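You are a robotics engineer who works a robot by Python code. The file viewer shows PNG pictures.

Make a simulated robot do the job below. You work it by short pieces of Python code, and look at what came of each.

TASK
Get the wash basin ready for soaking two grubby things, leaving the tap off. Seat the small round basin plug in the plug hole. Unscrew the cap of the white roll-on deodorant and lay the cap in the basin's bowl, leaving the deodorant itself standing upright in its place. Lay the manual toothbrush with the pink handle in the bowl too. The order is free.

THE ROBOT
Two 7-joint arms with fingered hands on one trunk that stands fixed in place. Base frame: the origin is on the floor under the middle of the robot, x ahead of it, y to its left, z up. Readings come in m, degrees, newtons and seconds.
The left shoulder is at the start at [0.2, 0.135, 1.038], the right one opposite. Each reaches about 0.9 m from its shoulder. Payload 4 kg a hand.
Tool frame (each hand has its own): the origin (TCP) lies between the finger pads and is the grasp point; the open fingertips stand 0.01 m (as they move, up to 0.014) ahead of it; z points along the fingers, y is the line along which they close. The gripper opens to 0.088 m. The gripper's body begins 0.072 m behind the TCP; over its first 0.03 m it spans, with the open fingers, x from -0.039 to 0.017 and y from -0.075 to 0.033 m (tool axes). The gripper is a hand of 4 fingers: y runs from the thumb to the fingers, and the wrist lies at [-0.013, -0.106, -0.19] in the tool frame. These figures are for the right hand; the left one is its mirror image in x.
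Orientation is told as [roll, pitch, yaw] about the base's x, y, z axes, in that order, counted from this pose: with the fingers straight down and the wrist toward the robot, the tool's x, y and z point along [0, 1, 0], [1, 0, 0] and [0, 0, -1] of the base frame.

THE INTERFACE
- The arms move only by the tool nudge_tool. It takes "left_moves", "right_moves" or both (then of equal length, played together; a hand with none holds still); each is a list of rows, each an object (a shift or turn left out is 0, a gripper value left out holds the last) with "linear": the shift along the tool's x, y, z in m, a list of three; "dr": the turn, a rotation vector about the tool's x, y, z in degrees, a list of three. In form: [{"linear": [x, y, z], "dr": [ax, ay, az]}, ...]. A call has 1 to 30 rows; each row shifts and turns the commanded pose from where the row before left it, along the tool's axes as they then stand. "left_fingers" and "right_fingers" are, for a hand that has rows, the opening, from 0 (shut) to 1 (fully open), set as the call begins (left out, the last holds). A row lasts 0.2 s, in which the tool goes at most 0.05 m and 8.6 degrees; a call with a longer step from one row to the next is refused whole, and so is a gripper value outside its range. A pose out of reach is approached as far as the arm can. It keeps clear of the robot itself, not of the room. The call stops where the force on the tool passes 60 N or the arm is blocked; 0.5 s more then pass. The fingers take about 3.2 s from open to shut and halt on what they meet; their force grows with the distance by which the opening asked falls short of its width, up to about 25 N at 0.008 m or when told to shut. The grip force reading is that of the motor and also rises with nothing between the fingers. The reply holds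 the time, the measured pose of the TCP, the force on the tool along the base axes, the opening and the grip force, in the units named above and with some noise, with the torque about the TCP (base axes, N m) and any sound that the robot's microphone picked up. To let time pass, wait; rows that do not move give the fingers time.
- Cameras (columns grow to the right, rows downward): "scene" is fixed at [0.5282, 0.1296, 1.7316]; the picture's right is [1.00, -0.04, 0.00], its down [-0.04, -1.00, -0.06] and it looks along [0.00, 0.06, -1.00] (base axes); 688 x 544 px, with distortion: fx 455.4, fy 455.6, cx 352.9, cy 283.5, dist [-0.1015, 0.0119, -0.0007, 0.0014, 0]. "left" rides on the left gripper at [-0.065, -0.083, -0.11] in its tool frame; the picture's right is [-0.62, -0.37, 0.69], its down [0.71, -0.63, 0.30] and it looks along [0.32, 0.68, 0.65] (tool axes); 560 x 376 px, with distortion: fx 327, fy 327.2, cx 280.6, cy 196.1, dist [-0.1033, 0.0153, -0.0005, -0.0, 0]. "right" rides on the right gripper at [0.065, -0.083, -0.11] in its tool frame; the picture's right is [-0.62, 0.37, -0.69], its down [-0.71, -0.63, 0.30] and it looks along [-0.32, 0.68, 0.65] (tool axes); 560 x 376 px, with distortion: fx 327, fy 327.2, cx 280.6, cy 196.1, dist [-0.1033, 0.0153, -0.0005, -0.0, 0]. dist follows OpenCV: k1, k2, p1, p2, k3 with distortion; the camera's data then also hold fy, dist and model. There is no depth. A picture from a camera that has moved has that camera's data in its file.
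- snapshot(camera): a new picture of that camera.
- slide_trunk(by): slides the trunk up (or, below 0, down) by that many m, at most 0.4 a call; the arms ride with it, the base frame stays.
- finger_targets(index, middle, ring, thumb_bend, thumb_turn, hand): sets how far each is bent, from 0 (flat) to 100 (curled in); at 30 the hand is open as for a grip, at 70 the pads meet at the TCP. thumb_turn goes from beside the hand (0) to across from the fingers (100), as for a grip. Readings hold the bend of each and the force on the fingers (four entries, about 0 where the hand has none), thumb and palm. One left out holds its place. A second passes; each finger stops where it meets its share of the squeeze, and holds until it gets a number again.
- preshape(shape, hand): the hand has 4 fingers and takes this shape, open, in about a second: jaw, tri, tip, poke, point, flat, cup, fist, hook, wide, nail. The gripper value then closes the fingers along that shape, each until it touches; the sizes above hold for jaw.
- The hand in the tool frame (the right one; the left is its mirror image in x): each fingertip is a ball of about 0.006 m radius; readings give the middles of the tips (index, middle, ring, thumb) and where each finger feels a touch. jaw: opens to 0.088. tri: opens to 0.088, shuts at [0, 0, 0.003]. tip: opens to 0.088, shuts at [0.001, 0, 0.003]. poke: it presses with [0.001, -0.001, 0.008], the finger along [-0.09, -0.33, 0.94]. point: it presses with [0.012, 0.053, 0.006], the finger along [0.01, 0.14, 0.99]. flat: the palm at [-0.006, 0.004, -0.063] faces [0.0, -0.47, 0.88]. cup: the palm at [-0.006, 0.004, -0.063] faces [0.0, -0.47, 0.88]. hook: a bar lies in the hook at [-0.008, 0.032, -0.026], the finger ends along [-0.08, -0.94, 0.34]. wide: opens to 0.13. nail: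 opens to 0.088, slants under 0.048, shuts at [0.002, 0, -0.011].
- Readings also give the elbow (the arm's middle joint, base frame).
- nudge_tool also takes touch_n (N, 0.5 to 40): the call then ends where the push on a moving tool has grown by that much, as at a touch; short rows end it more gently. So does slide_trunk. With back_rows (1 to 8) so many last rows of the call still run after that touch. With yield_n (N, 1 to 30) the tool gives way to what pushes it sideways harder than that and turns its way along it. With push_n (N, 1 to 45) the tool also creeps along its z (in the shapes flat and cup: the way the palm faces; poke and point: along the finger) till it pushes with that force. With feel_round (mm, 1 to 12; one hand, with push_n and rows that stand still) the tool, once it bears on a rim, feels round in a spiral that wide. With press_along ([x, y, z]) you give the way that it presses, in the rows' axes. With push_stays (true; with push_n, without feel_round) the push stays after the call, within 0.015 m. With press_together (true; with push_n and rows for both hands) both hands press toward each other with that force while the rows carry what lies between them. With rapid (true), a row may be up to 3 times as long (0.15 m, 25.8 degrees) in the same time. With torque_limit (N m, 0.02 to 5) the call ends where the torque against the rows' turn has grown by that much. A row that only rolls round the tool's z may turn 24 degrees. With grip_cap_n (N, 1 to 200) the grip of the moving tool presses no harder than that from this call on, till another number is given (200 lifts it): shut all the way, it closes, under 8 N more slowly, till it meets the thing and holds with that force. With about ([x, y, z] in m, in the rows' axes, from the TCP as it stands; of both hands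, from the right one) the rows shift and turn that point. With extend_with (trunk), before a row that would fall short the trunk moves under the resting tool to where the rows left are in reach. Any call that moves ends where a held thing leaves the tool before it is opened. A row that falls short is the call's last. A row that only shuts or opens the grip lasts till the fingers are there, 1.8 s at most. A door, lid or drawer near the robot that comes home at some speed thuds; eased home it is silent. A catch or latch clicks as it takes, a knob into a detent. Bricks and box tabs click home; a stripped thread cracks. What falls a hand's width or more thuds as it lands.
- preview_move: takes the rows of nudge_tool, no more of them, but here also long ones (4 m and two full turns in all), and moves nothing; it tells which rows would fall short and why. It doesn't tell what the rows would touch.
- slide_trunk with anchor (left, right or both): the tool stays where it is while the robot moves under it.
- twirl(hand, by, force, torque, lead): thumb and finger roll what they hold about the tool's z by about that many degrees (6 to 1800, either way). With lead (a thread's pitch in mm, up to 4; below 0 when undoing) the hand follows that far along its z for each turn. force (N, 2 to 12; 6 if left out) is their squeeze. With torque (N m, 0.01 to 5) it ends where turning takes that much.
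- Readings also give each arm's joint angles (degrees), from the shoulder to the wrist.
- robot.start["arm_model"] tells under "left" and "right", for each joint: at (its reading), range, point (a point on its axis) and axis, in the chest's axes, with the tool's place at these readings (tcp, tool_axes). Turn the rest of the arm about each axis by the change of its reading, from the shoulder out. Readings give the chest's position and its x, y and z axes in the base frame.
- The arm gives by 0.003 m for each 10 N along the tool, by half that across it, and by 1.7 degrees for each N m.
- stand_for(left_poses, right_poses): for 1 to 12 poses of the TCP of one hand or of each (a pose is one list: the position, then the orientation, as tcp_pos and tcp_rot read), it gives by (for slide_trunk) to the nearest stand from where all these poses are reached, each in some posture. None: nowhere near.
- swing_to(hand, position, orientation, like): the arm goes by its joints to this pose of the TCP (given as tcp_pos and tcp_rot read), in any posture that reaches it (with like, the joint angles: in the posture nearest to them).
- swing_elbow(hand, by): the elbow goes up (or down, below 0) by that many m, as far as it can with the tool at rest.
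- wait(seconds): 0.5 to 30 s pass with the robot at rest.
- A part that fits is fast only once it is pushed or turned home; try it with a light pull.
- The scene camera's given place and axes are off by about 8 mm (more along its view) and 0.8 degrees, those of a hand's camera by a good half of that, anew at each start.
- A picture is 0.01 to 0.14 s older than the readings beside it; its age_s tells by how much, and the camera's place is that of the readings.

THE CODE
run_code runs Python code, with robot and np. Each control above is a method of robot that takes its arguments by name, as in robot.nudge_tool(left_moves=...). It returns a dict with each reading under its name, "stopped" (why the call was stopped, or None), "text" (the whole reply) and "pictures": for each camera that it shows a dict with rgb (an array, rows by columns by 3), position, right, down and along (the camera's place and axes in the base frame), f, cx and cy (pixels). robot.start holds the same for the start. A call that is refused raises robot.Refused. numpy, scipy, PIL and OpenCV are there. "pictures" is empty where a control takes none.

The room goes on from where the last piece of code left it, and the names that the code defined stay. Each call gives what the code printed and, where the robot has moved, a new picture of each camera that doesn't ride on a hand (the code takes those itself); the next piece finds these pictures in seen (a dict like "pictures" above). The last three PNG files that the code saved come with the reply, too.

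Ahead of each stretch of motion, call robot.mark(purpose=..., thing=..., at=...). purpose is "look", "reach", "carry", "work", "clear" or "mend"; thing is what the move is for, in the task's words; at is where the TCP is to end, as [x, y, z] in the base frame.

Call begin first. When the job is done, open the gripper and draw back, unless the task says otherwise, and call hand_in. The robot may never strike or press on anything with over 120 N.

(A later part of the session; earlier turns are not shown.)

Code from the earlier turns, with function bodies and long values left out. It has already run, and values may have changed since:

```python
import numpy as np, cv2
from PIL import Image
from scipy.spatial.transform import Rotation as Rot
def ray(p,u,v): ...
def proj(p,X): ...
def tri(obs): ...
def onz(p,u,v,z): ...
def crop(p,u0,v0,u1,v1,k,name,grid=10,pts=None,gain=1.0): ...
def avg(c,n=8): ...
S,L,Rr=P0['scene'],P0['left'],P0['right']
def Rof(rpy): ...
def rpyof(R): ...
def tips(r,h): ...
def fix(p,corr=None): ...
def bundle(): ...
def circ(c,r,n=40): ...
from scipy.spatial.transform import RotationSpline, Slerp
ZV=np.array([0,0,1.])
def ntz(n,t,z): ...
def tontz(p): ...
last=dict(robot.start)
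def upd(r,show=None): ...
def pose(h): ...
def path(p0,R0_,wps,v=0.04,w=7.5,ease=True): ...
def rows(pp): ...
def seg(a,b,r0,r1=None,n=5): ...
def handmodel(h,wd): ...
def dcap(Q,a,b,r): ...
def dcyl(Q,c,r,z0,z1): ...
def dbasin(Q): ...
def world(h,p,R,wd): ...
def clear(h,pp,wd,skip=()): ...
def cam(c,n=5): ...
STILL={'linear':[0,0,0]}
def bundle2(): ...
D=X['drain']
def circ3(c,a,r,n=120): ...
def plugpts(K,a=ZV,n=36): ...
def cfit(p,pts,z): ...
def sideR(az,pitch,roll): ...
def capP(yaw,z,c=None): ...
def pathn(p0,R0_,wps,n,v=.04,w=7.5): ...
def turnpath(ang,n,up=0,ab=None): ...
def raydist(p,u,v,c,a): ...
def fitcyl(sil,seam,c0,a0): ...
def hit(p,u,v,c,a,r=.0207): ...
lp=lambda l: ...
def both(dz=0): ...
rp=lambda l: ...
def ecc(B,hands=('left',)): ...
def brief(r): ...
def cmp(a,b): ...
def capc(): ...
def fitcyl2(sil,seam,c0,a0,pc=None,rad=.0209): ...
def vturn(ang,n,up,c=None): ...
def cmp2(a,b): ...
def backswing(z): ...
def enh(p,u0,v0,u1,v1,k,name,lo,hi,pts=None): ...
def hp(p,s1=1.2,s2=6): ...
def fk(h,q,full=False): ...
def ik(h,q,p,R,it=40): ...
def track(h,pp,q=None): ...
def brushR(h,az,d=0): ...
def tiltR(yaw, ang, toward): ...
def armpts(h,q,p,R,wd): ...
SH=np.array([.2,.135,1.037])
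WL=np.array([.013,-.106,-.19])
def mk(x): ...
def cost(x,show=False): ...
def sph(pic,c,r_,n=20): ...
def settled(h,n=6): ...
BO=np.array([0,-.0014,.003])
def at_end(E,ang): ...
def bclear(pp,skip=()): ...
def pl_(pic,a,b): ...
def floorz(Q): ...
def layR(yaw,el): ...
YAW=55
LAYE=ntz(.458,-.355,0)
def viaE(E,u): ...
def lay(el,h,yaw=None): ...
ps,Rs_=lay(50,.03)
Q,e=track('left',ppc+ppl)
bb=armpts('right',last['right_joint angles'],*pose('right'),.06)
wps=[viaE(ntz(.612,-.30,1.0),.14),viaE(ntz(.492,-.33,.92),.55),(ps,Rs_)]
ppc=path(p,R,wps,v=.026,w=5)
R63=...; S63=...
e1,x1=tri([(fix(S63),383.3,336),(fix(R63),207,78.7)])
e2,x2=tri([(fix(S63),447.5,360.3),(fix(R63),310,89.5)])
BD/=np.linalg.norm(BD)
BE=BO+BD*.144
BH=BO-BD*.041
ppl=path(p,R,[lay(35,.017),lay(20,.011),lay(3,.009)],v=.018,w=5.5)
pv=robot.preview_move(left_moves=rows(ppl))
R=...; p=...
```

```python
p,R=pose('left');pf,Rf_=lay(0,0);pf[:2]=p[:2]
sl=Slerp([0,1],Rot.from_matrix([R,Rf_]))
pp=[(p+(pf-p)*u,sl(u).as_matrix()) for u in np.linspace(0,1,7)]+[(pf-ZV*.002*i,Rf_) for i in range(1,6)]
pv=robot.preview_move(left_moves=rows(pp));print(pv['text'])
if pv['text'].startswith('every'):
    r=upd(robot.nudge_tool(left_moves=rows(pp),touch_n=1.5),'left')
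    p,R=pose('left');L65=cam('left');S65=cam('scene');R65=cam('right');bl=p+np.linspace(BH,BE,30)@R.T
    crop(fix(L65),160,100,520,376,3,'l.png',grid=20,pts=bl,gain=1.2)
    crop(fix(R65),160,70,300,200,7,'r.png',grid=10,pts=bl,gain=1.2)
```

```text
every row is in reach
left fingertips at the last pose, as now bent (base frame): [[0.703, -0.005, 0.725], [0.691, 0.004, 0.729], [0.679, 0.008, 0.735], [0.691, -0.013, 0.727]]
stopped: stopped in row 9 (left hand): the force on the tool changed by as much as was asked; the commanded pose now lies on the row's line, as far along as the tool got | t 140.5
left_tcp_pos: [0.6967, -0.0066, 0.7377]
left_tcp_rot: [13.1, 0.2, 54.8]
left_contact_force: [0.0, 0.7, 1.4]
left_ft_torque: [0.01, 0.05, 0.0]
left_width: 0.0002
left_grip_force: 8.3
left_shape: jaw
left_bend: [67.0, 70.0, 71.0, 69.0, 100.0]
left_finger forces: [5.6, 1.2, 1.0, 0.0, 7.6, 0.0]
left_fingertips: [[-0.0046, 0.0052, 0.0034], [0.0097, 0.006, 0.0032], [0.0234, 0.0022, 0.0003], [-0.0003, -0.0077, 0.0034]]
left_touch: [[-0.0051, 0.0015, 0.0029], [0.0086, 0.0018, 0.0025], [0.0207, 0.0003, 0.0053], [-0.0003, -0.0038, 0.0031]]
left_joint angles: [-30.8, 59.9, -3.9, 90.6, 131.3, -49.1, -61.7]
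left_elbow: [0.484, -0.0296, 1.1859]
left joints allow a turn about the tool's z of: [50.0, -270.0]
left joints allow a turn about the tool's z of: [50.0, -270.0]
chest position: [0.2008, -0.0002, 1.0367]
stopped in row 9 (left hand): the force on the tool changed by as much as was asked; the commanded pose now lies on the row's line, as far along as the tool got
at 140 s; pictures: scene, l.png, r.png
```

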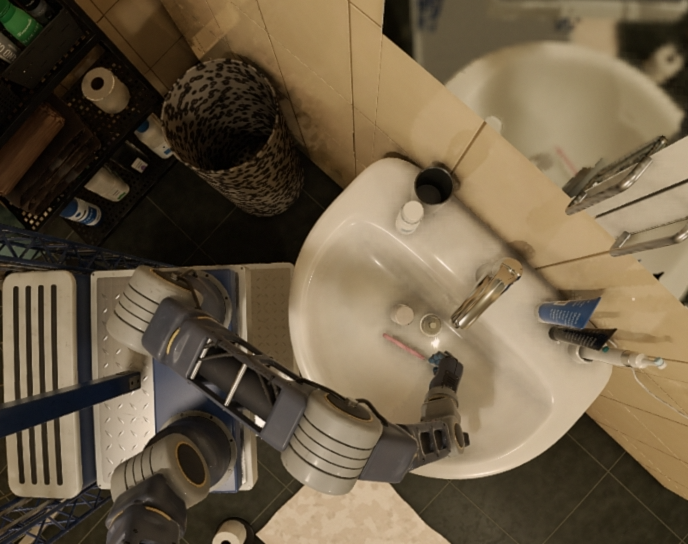

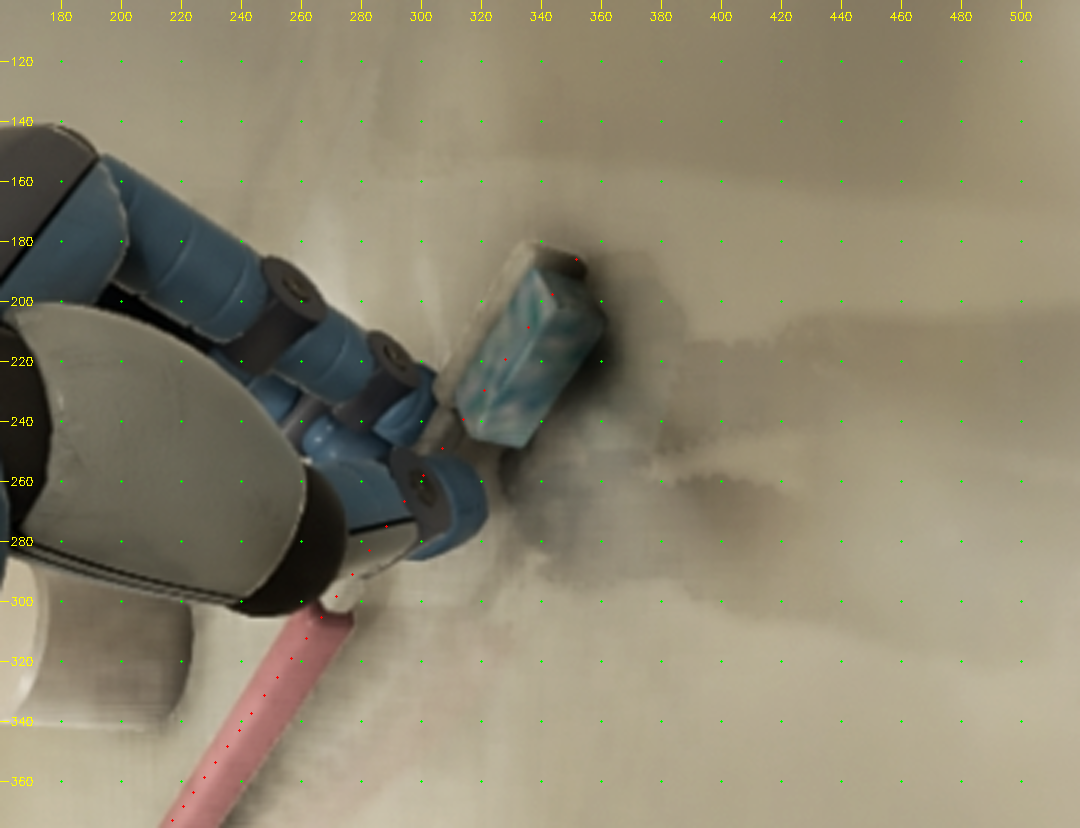

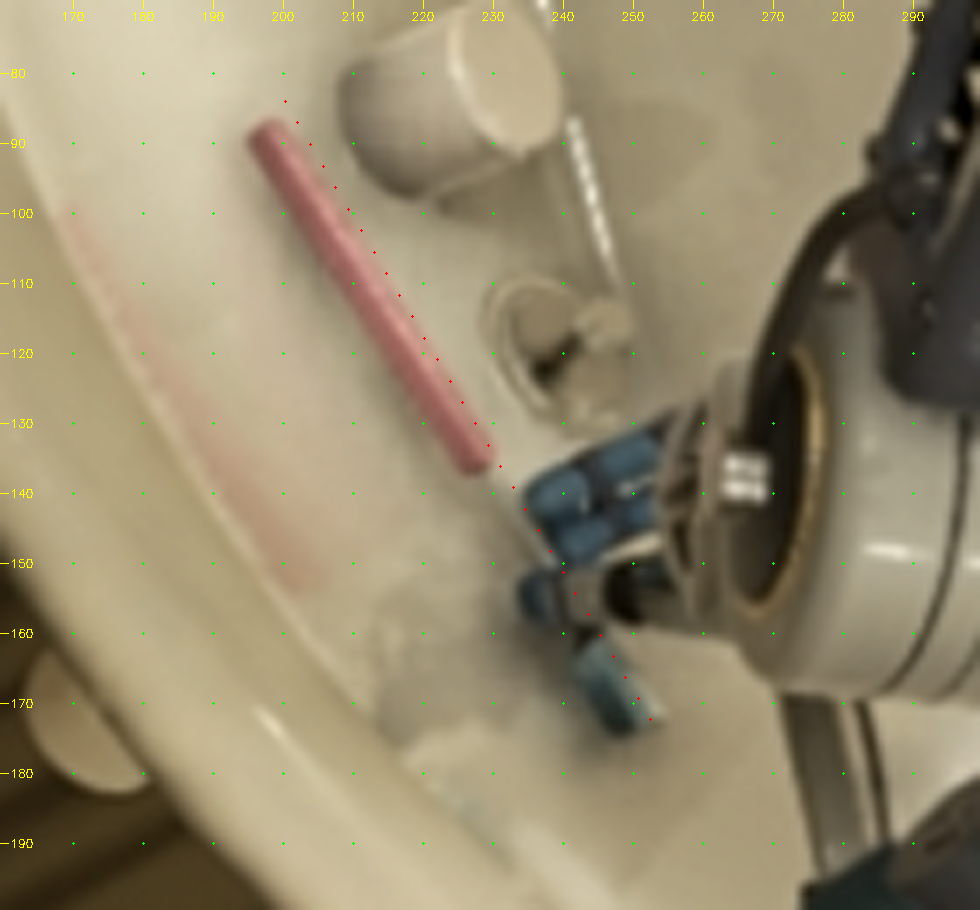

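```python
PEND=np.array([.50,.12,1.08])
robot.mark(purpose='clear',thing='manual toothbrush with the pink handle',at=PEND.tolist())
r=upd(robot.nudge_tool(left_moves=[STILL],left_fingers=.34),'left')
L66=cam('left');R66=cam('right')
crop(fix(L66),160,100,520,376,3,'l.png',grid=20,gain=1.2)
crop(fix(R66),160,70,300,200,7,'r.png',grid=10,gain=1.2)
```

```text
stopped: None | t 141.9
left_tcp_pos: [0.6959, -0.0058, 0.7373]
left_tcp_rot: [13.1, 0.2, 54.8]
left_contact_force: [-0.4, 0.0, 0.8]
left_mean force: [-0.1, -0.08, 0.14]
left_ft_torque: [-0.01, 0.01, -0.02]
left_width: 0.0293
left_grip_force: 0.2
left_shape: jaw
left_bend: [56.0, 57.0, 57.0, 57.0, 100.0]
left_finger forces: [0.1, 0.1, 0.1, 0.1, 0.1, 0.0]
left_fingertips: [[-0.0053, 0.0208, 0.0028], [0.0098, 0.02, 0.0028], [0.0233, 0.0212, 0.0001], [-0.0002, -0.0214, 0.0031]]
left_joint angles: [-30.7, 59.9, -4.0, 90.7, 131.3, -49.0, -61.7]
left_elbow: [0.484, -0.0296, 1.1859]
left joints allow a turn about the tool's z of: [50.0, -270.0]
left joints allow a turn about the tool's z of: [50.0, -270.0]
chest position: [0.2008, -0.0002, 1.0367]
at 142 s; pictures: scene, l.png, r.png
```

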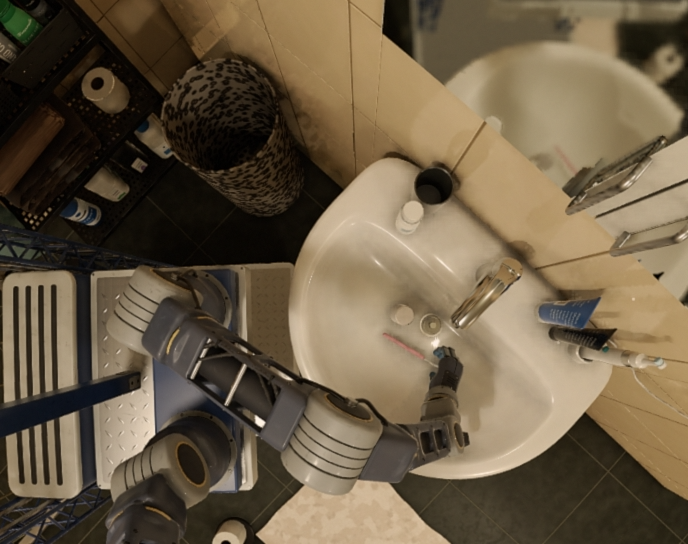

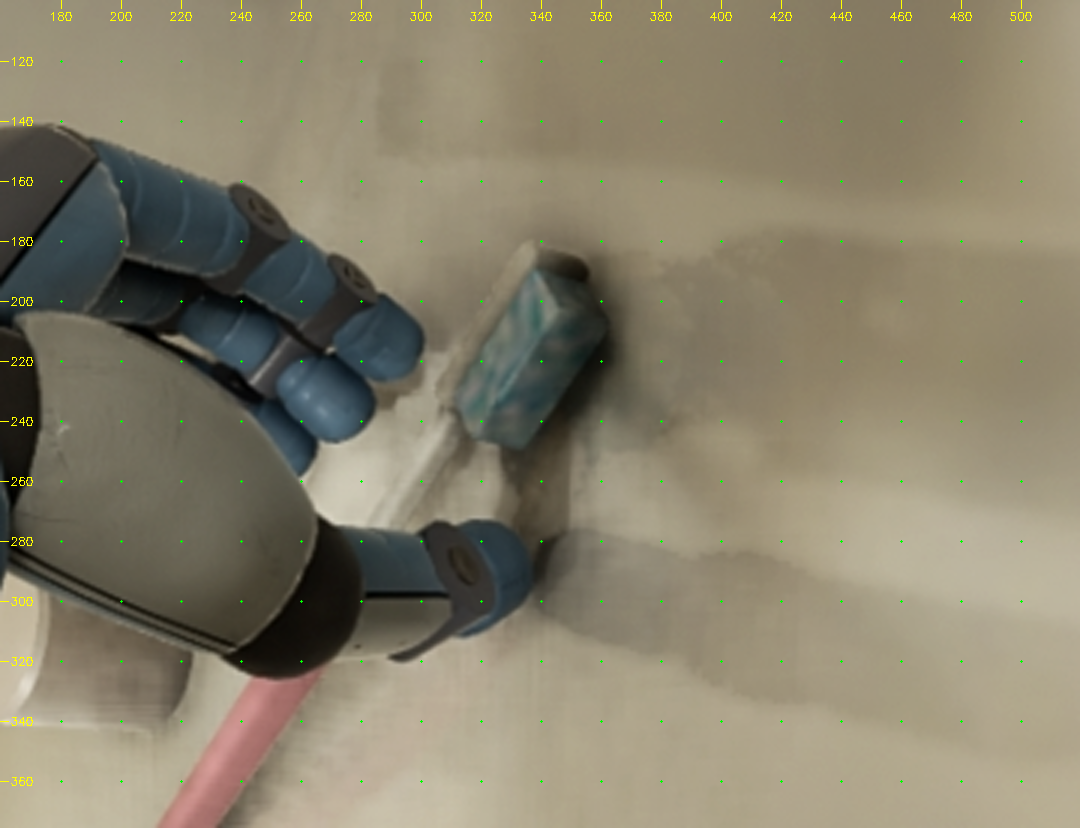

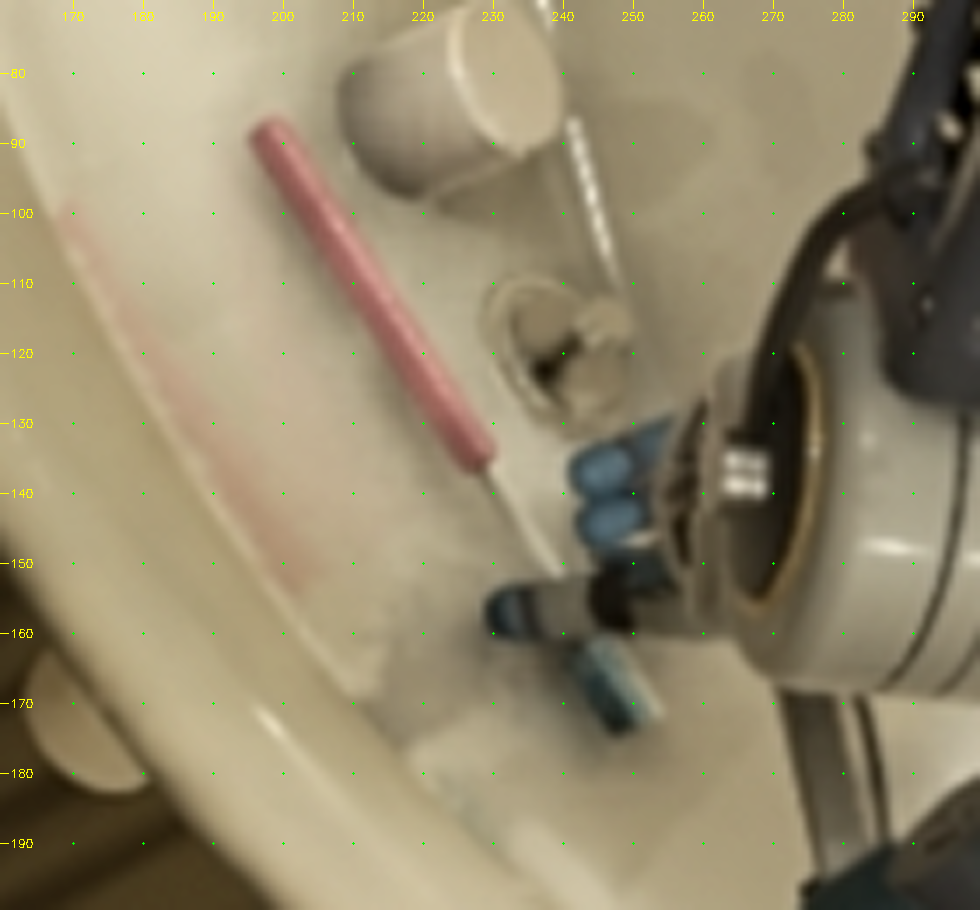

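```python
p,R=pose('left');PEND=np.array([.52,.08,1.06]);RE=Rof([0,0,30]);sl=Slerp([0,1],Rot.from_matrix([R,RE]))
robot.mark(purpose='clear',thing='manual toothbrush with the pink handle',at=PEND.tolist())
pa=[(p+ZV*z,R) for z in(0,.005,.016,.032)]
pb_=path(pa[-1][0],R,[(p+np.array([-.03,.005,.13]),sl(.25).as_matrix()),(PEND,RE)],v=.035,w=6)
print(clear('left',pb_,.088,skip=('brush',)))
pv=robot.preview_move(left_moves=rows(pa+pb_[1:]));print(pv['text'])
if pv['text'].startswith('every'):
    r=upd(robot.nudge_tool(left_moves=rows(pa)))
    r=upd(robot.nudge_tool(left_moves=rows(pb_),left_fingers=1.0),'left')
    L67=cam('left');R67=cam('right');S67=cam('scene',8)
    crop(fix(S67),400,295,460,355,14,'s.png',pts=circ(D,.0263))
    crop(fix(L67),0,0,560,376,2,'l.png',grid=0)
    a=cv2.resize(S['rgb'][120:420,360:688],None,fx=2.5,fy=2.5,interpolation=cv2.INTER_CUBIC);b=cv2.resize(S67['rgb'][120:420,360:688],None,fx=2.5,fy=2.5,interpolation=cv2.INTER_CUBIC)
    Image.fromarray(np.hstack([a,b]).astype(np.uint8)).save('c.png')
```

```text
{'wall': (0.22, 'fing', 0), 'deo': (0.172, 'fing', 9), 'cup': (0.218, 'fing', 8), 'tap': (0.027, 'fing', 4), 'handles': (0.265, 'fing', 9), 'basin': (0.025, 'cam', 0), 'cap': (0.08, 'fing', 0), 'plug': (0.034, 'fing', 0)}
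every row is in reach
left fingertips at the last pose, as now bent (base frame): [[0.539, 0.084, 1.056], [0.531, 0.097, 1.056], [0.525, 0.109, 1.059], [0.499, 0.067, 1.056]]
stopped: None | t 142.9
left joints allow a turn about the tool's z of: [260.0, -270.0]
chest position: [0.2007, -0.0002, 1.0367]
stopped: None | t 145.4
left_tcp_pos: [0.5186, 0.0791, 1.0592]
left_tcp_rot: [-0.3, -0.5, 30.3]
left_contact_force: [-0.2, 0.4, -0.4]
left_ft_torque: [-0.02, -0.02, -0.01]
left_width: 0.0866
left_grip_force: 0.0
left_shape: jaw
left_bend: [30.0, 30.0, 30.0, 30.0, 97.0]
left_finger forces: [0.0, 0.1, 0.1, 0.0, 0.1, 0.0]
left_fingertips: [[-0.0046, 0.0484, 0.0027], [0.0096, 0.0503, 0.0031], [0.0236, 0.0501, -0.0001], [-0.0005, -0.051, 0.0015]]
left_joint angles: [-27.9, -13.4, -3.0, 137.2, 132.2, -43.2, -92.6]
left_elbow: [0.1585, 0.1619, 1.3976]
left joints allow a turn about the tool's z of: [90.0, -100.0]
left joints allow a turn about the tool's z of: [90.0, -100.0]
chest position: [0.2004, 0.0, 1.0367]
at 145 s; pictures: scene, s.png, l.png, c.png
```

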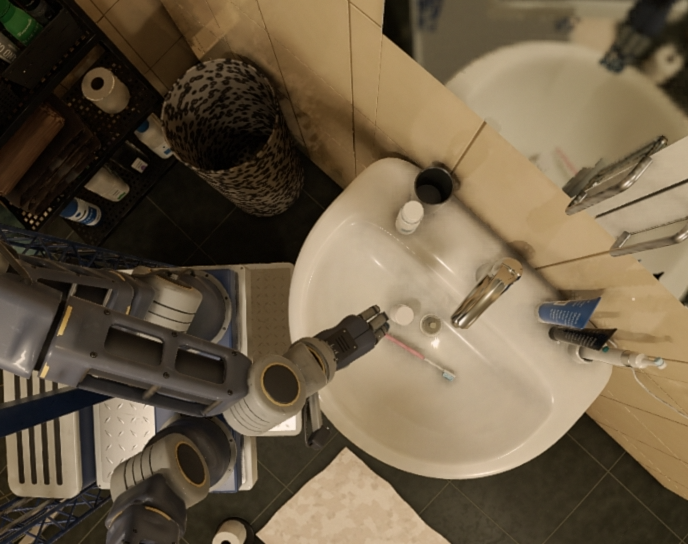

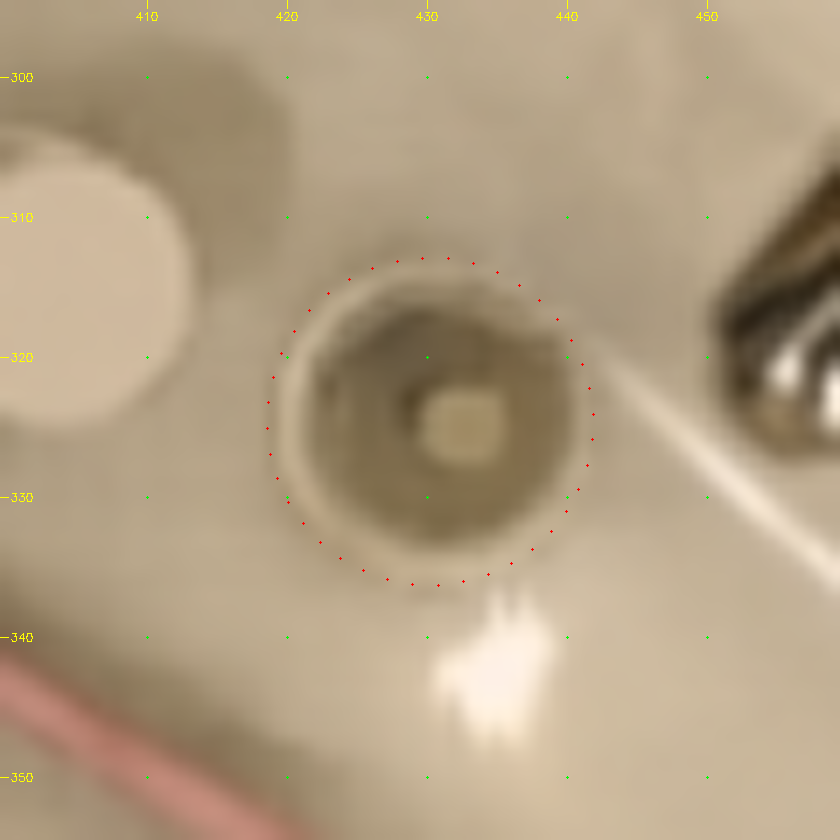

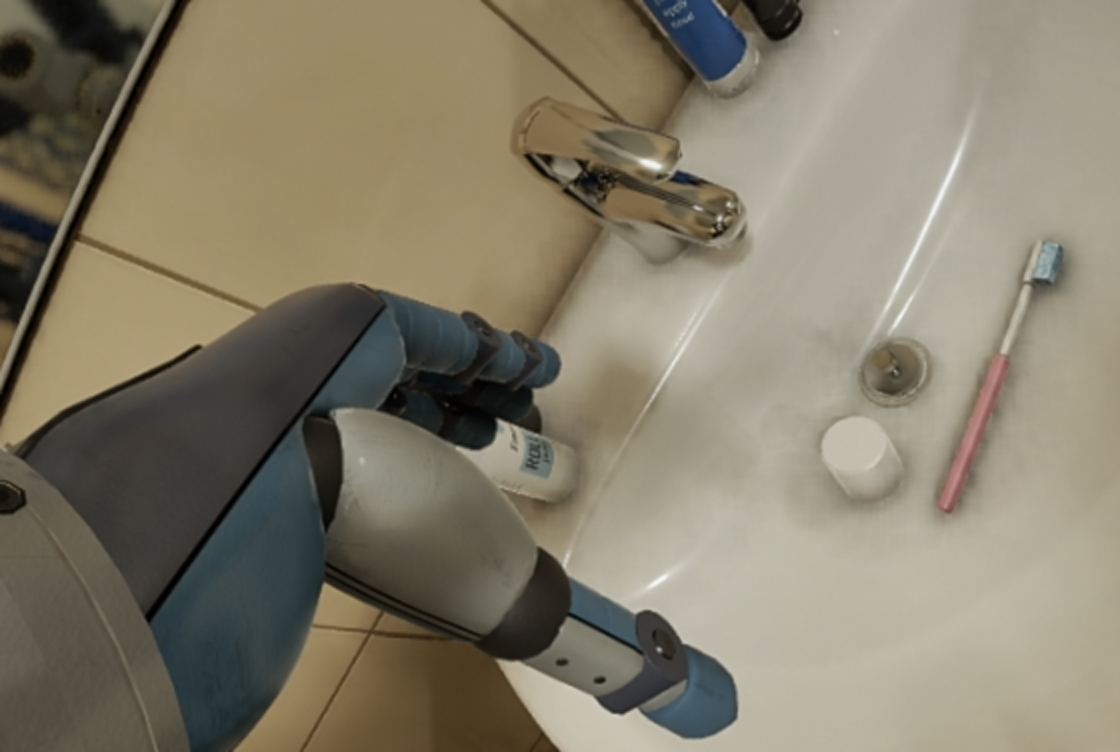

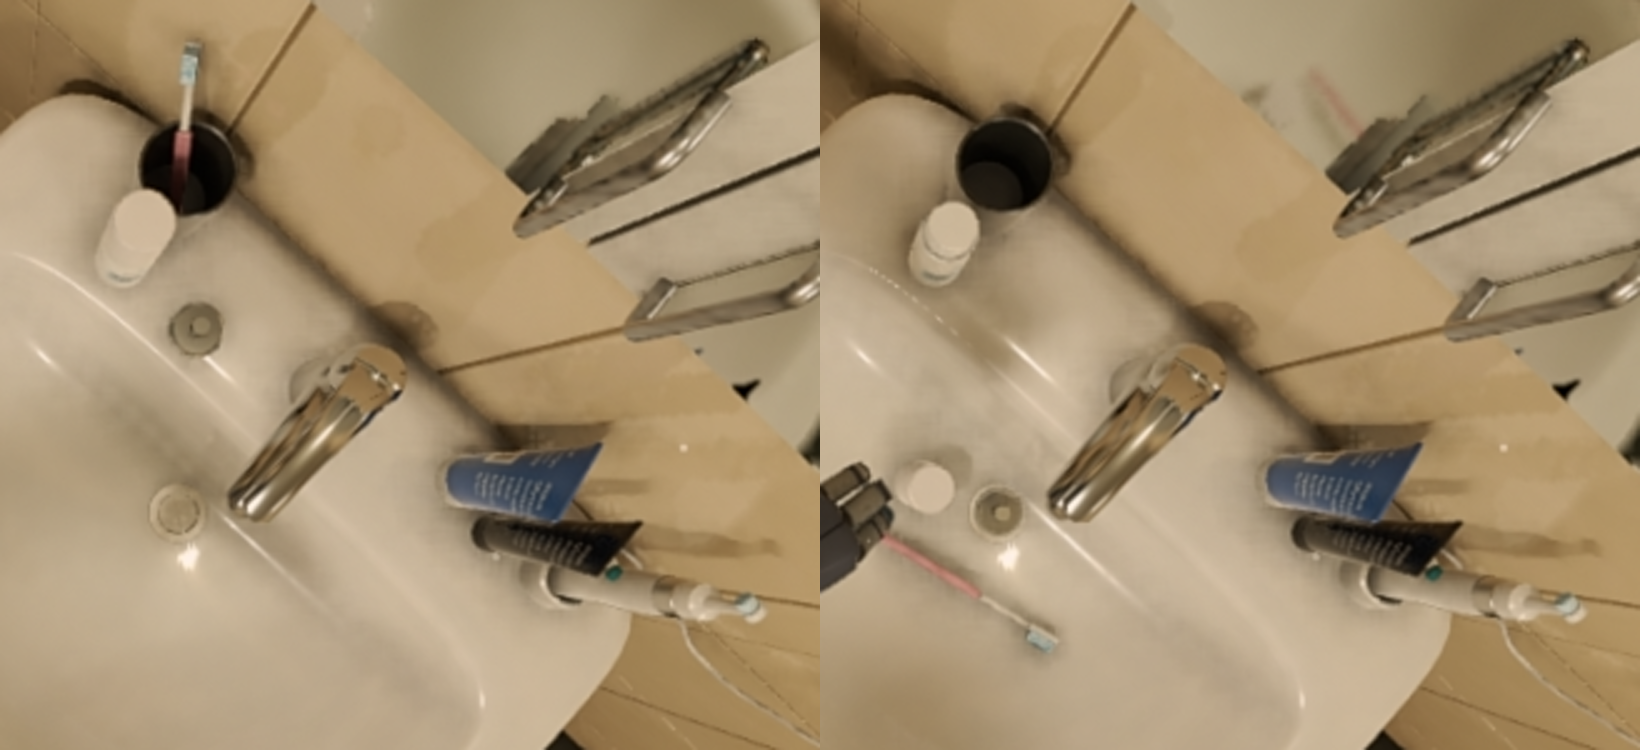

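Request:
hand_in()

```text
Handed in.
```

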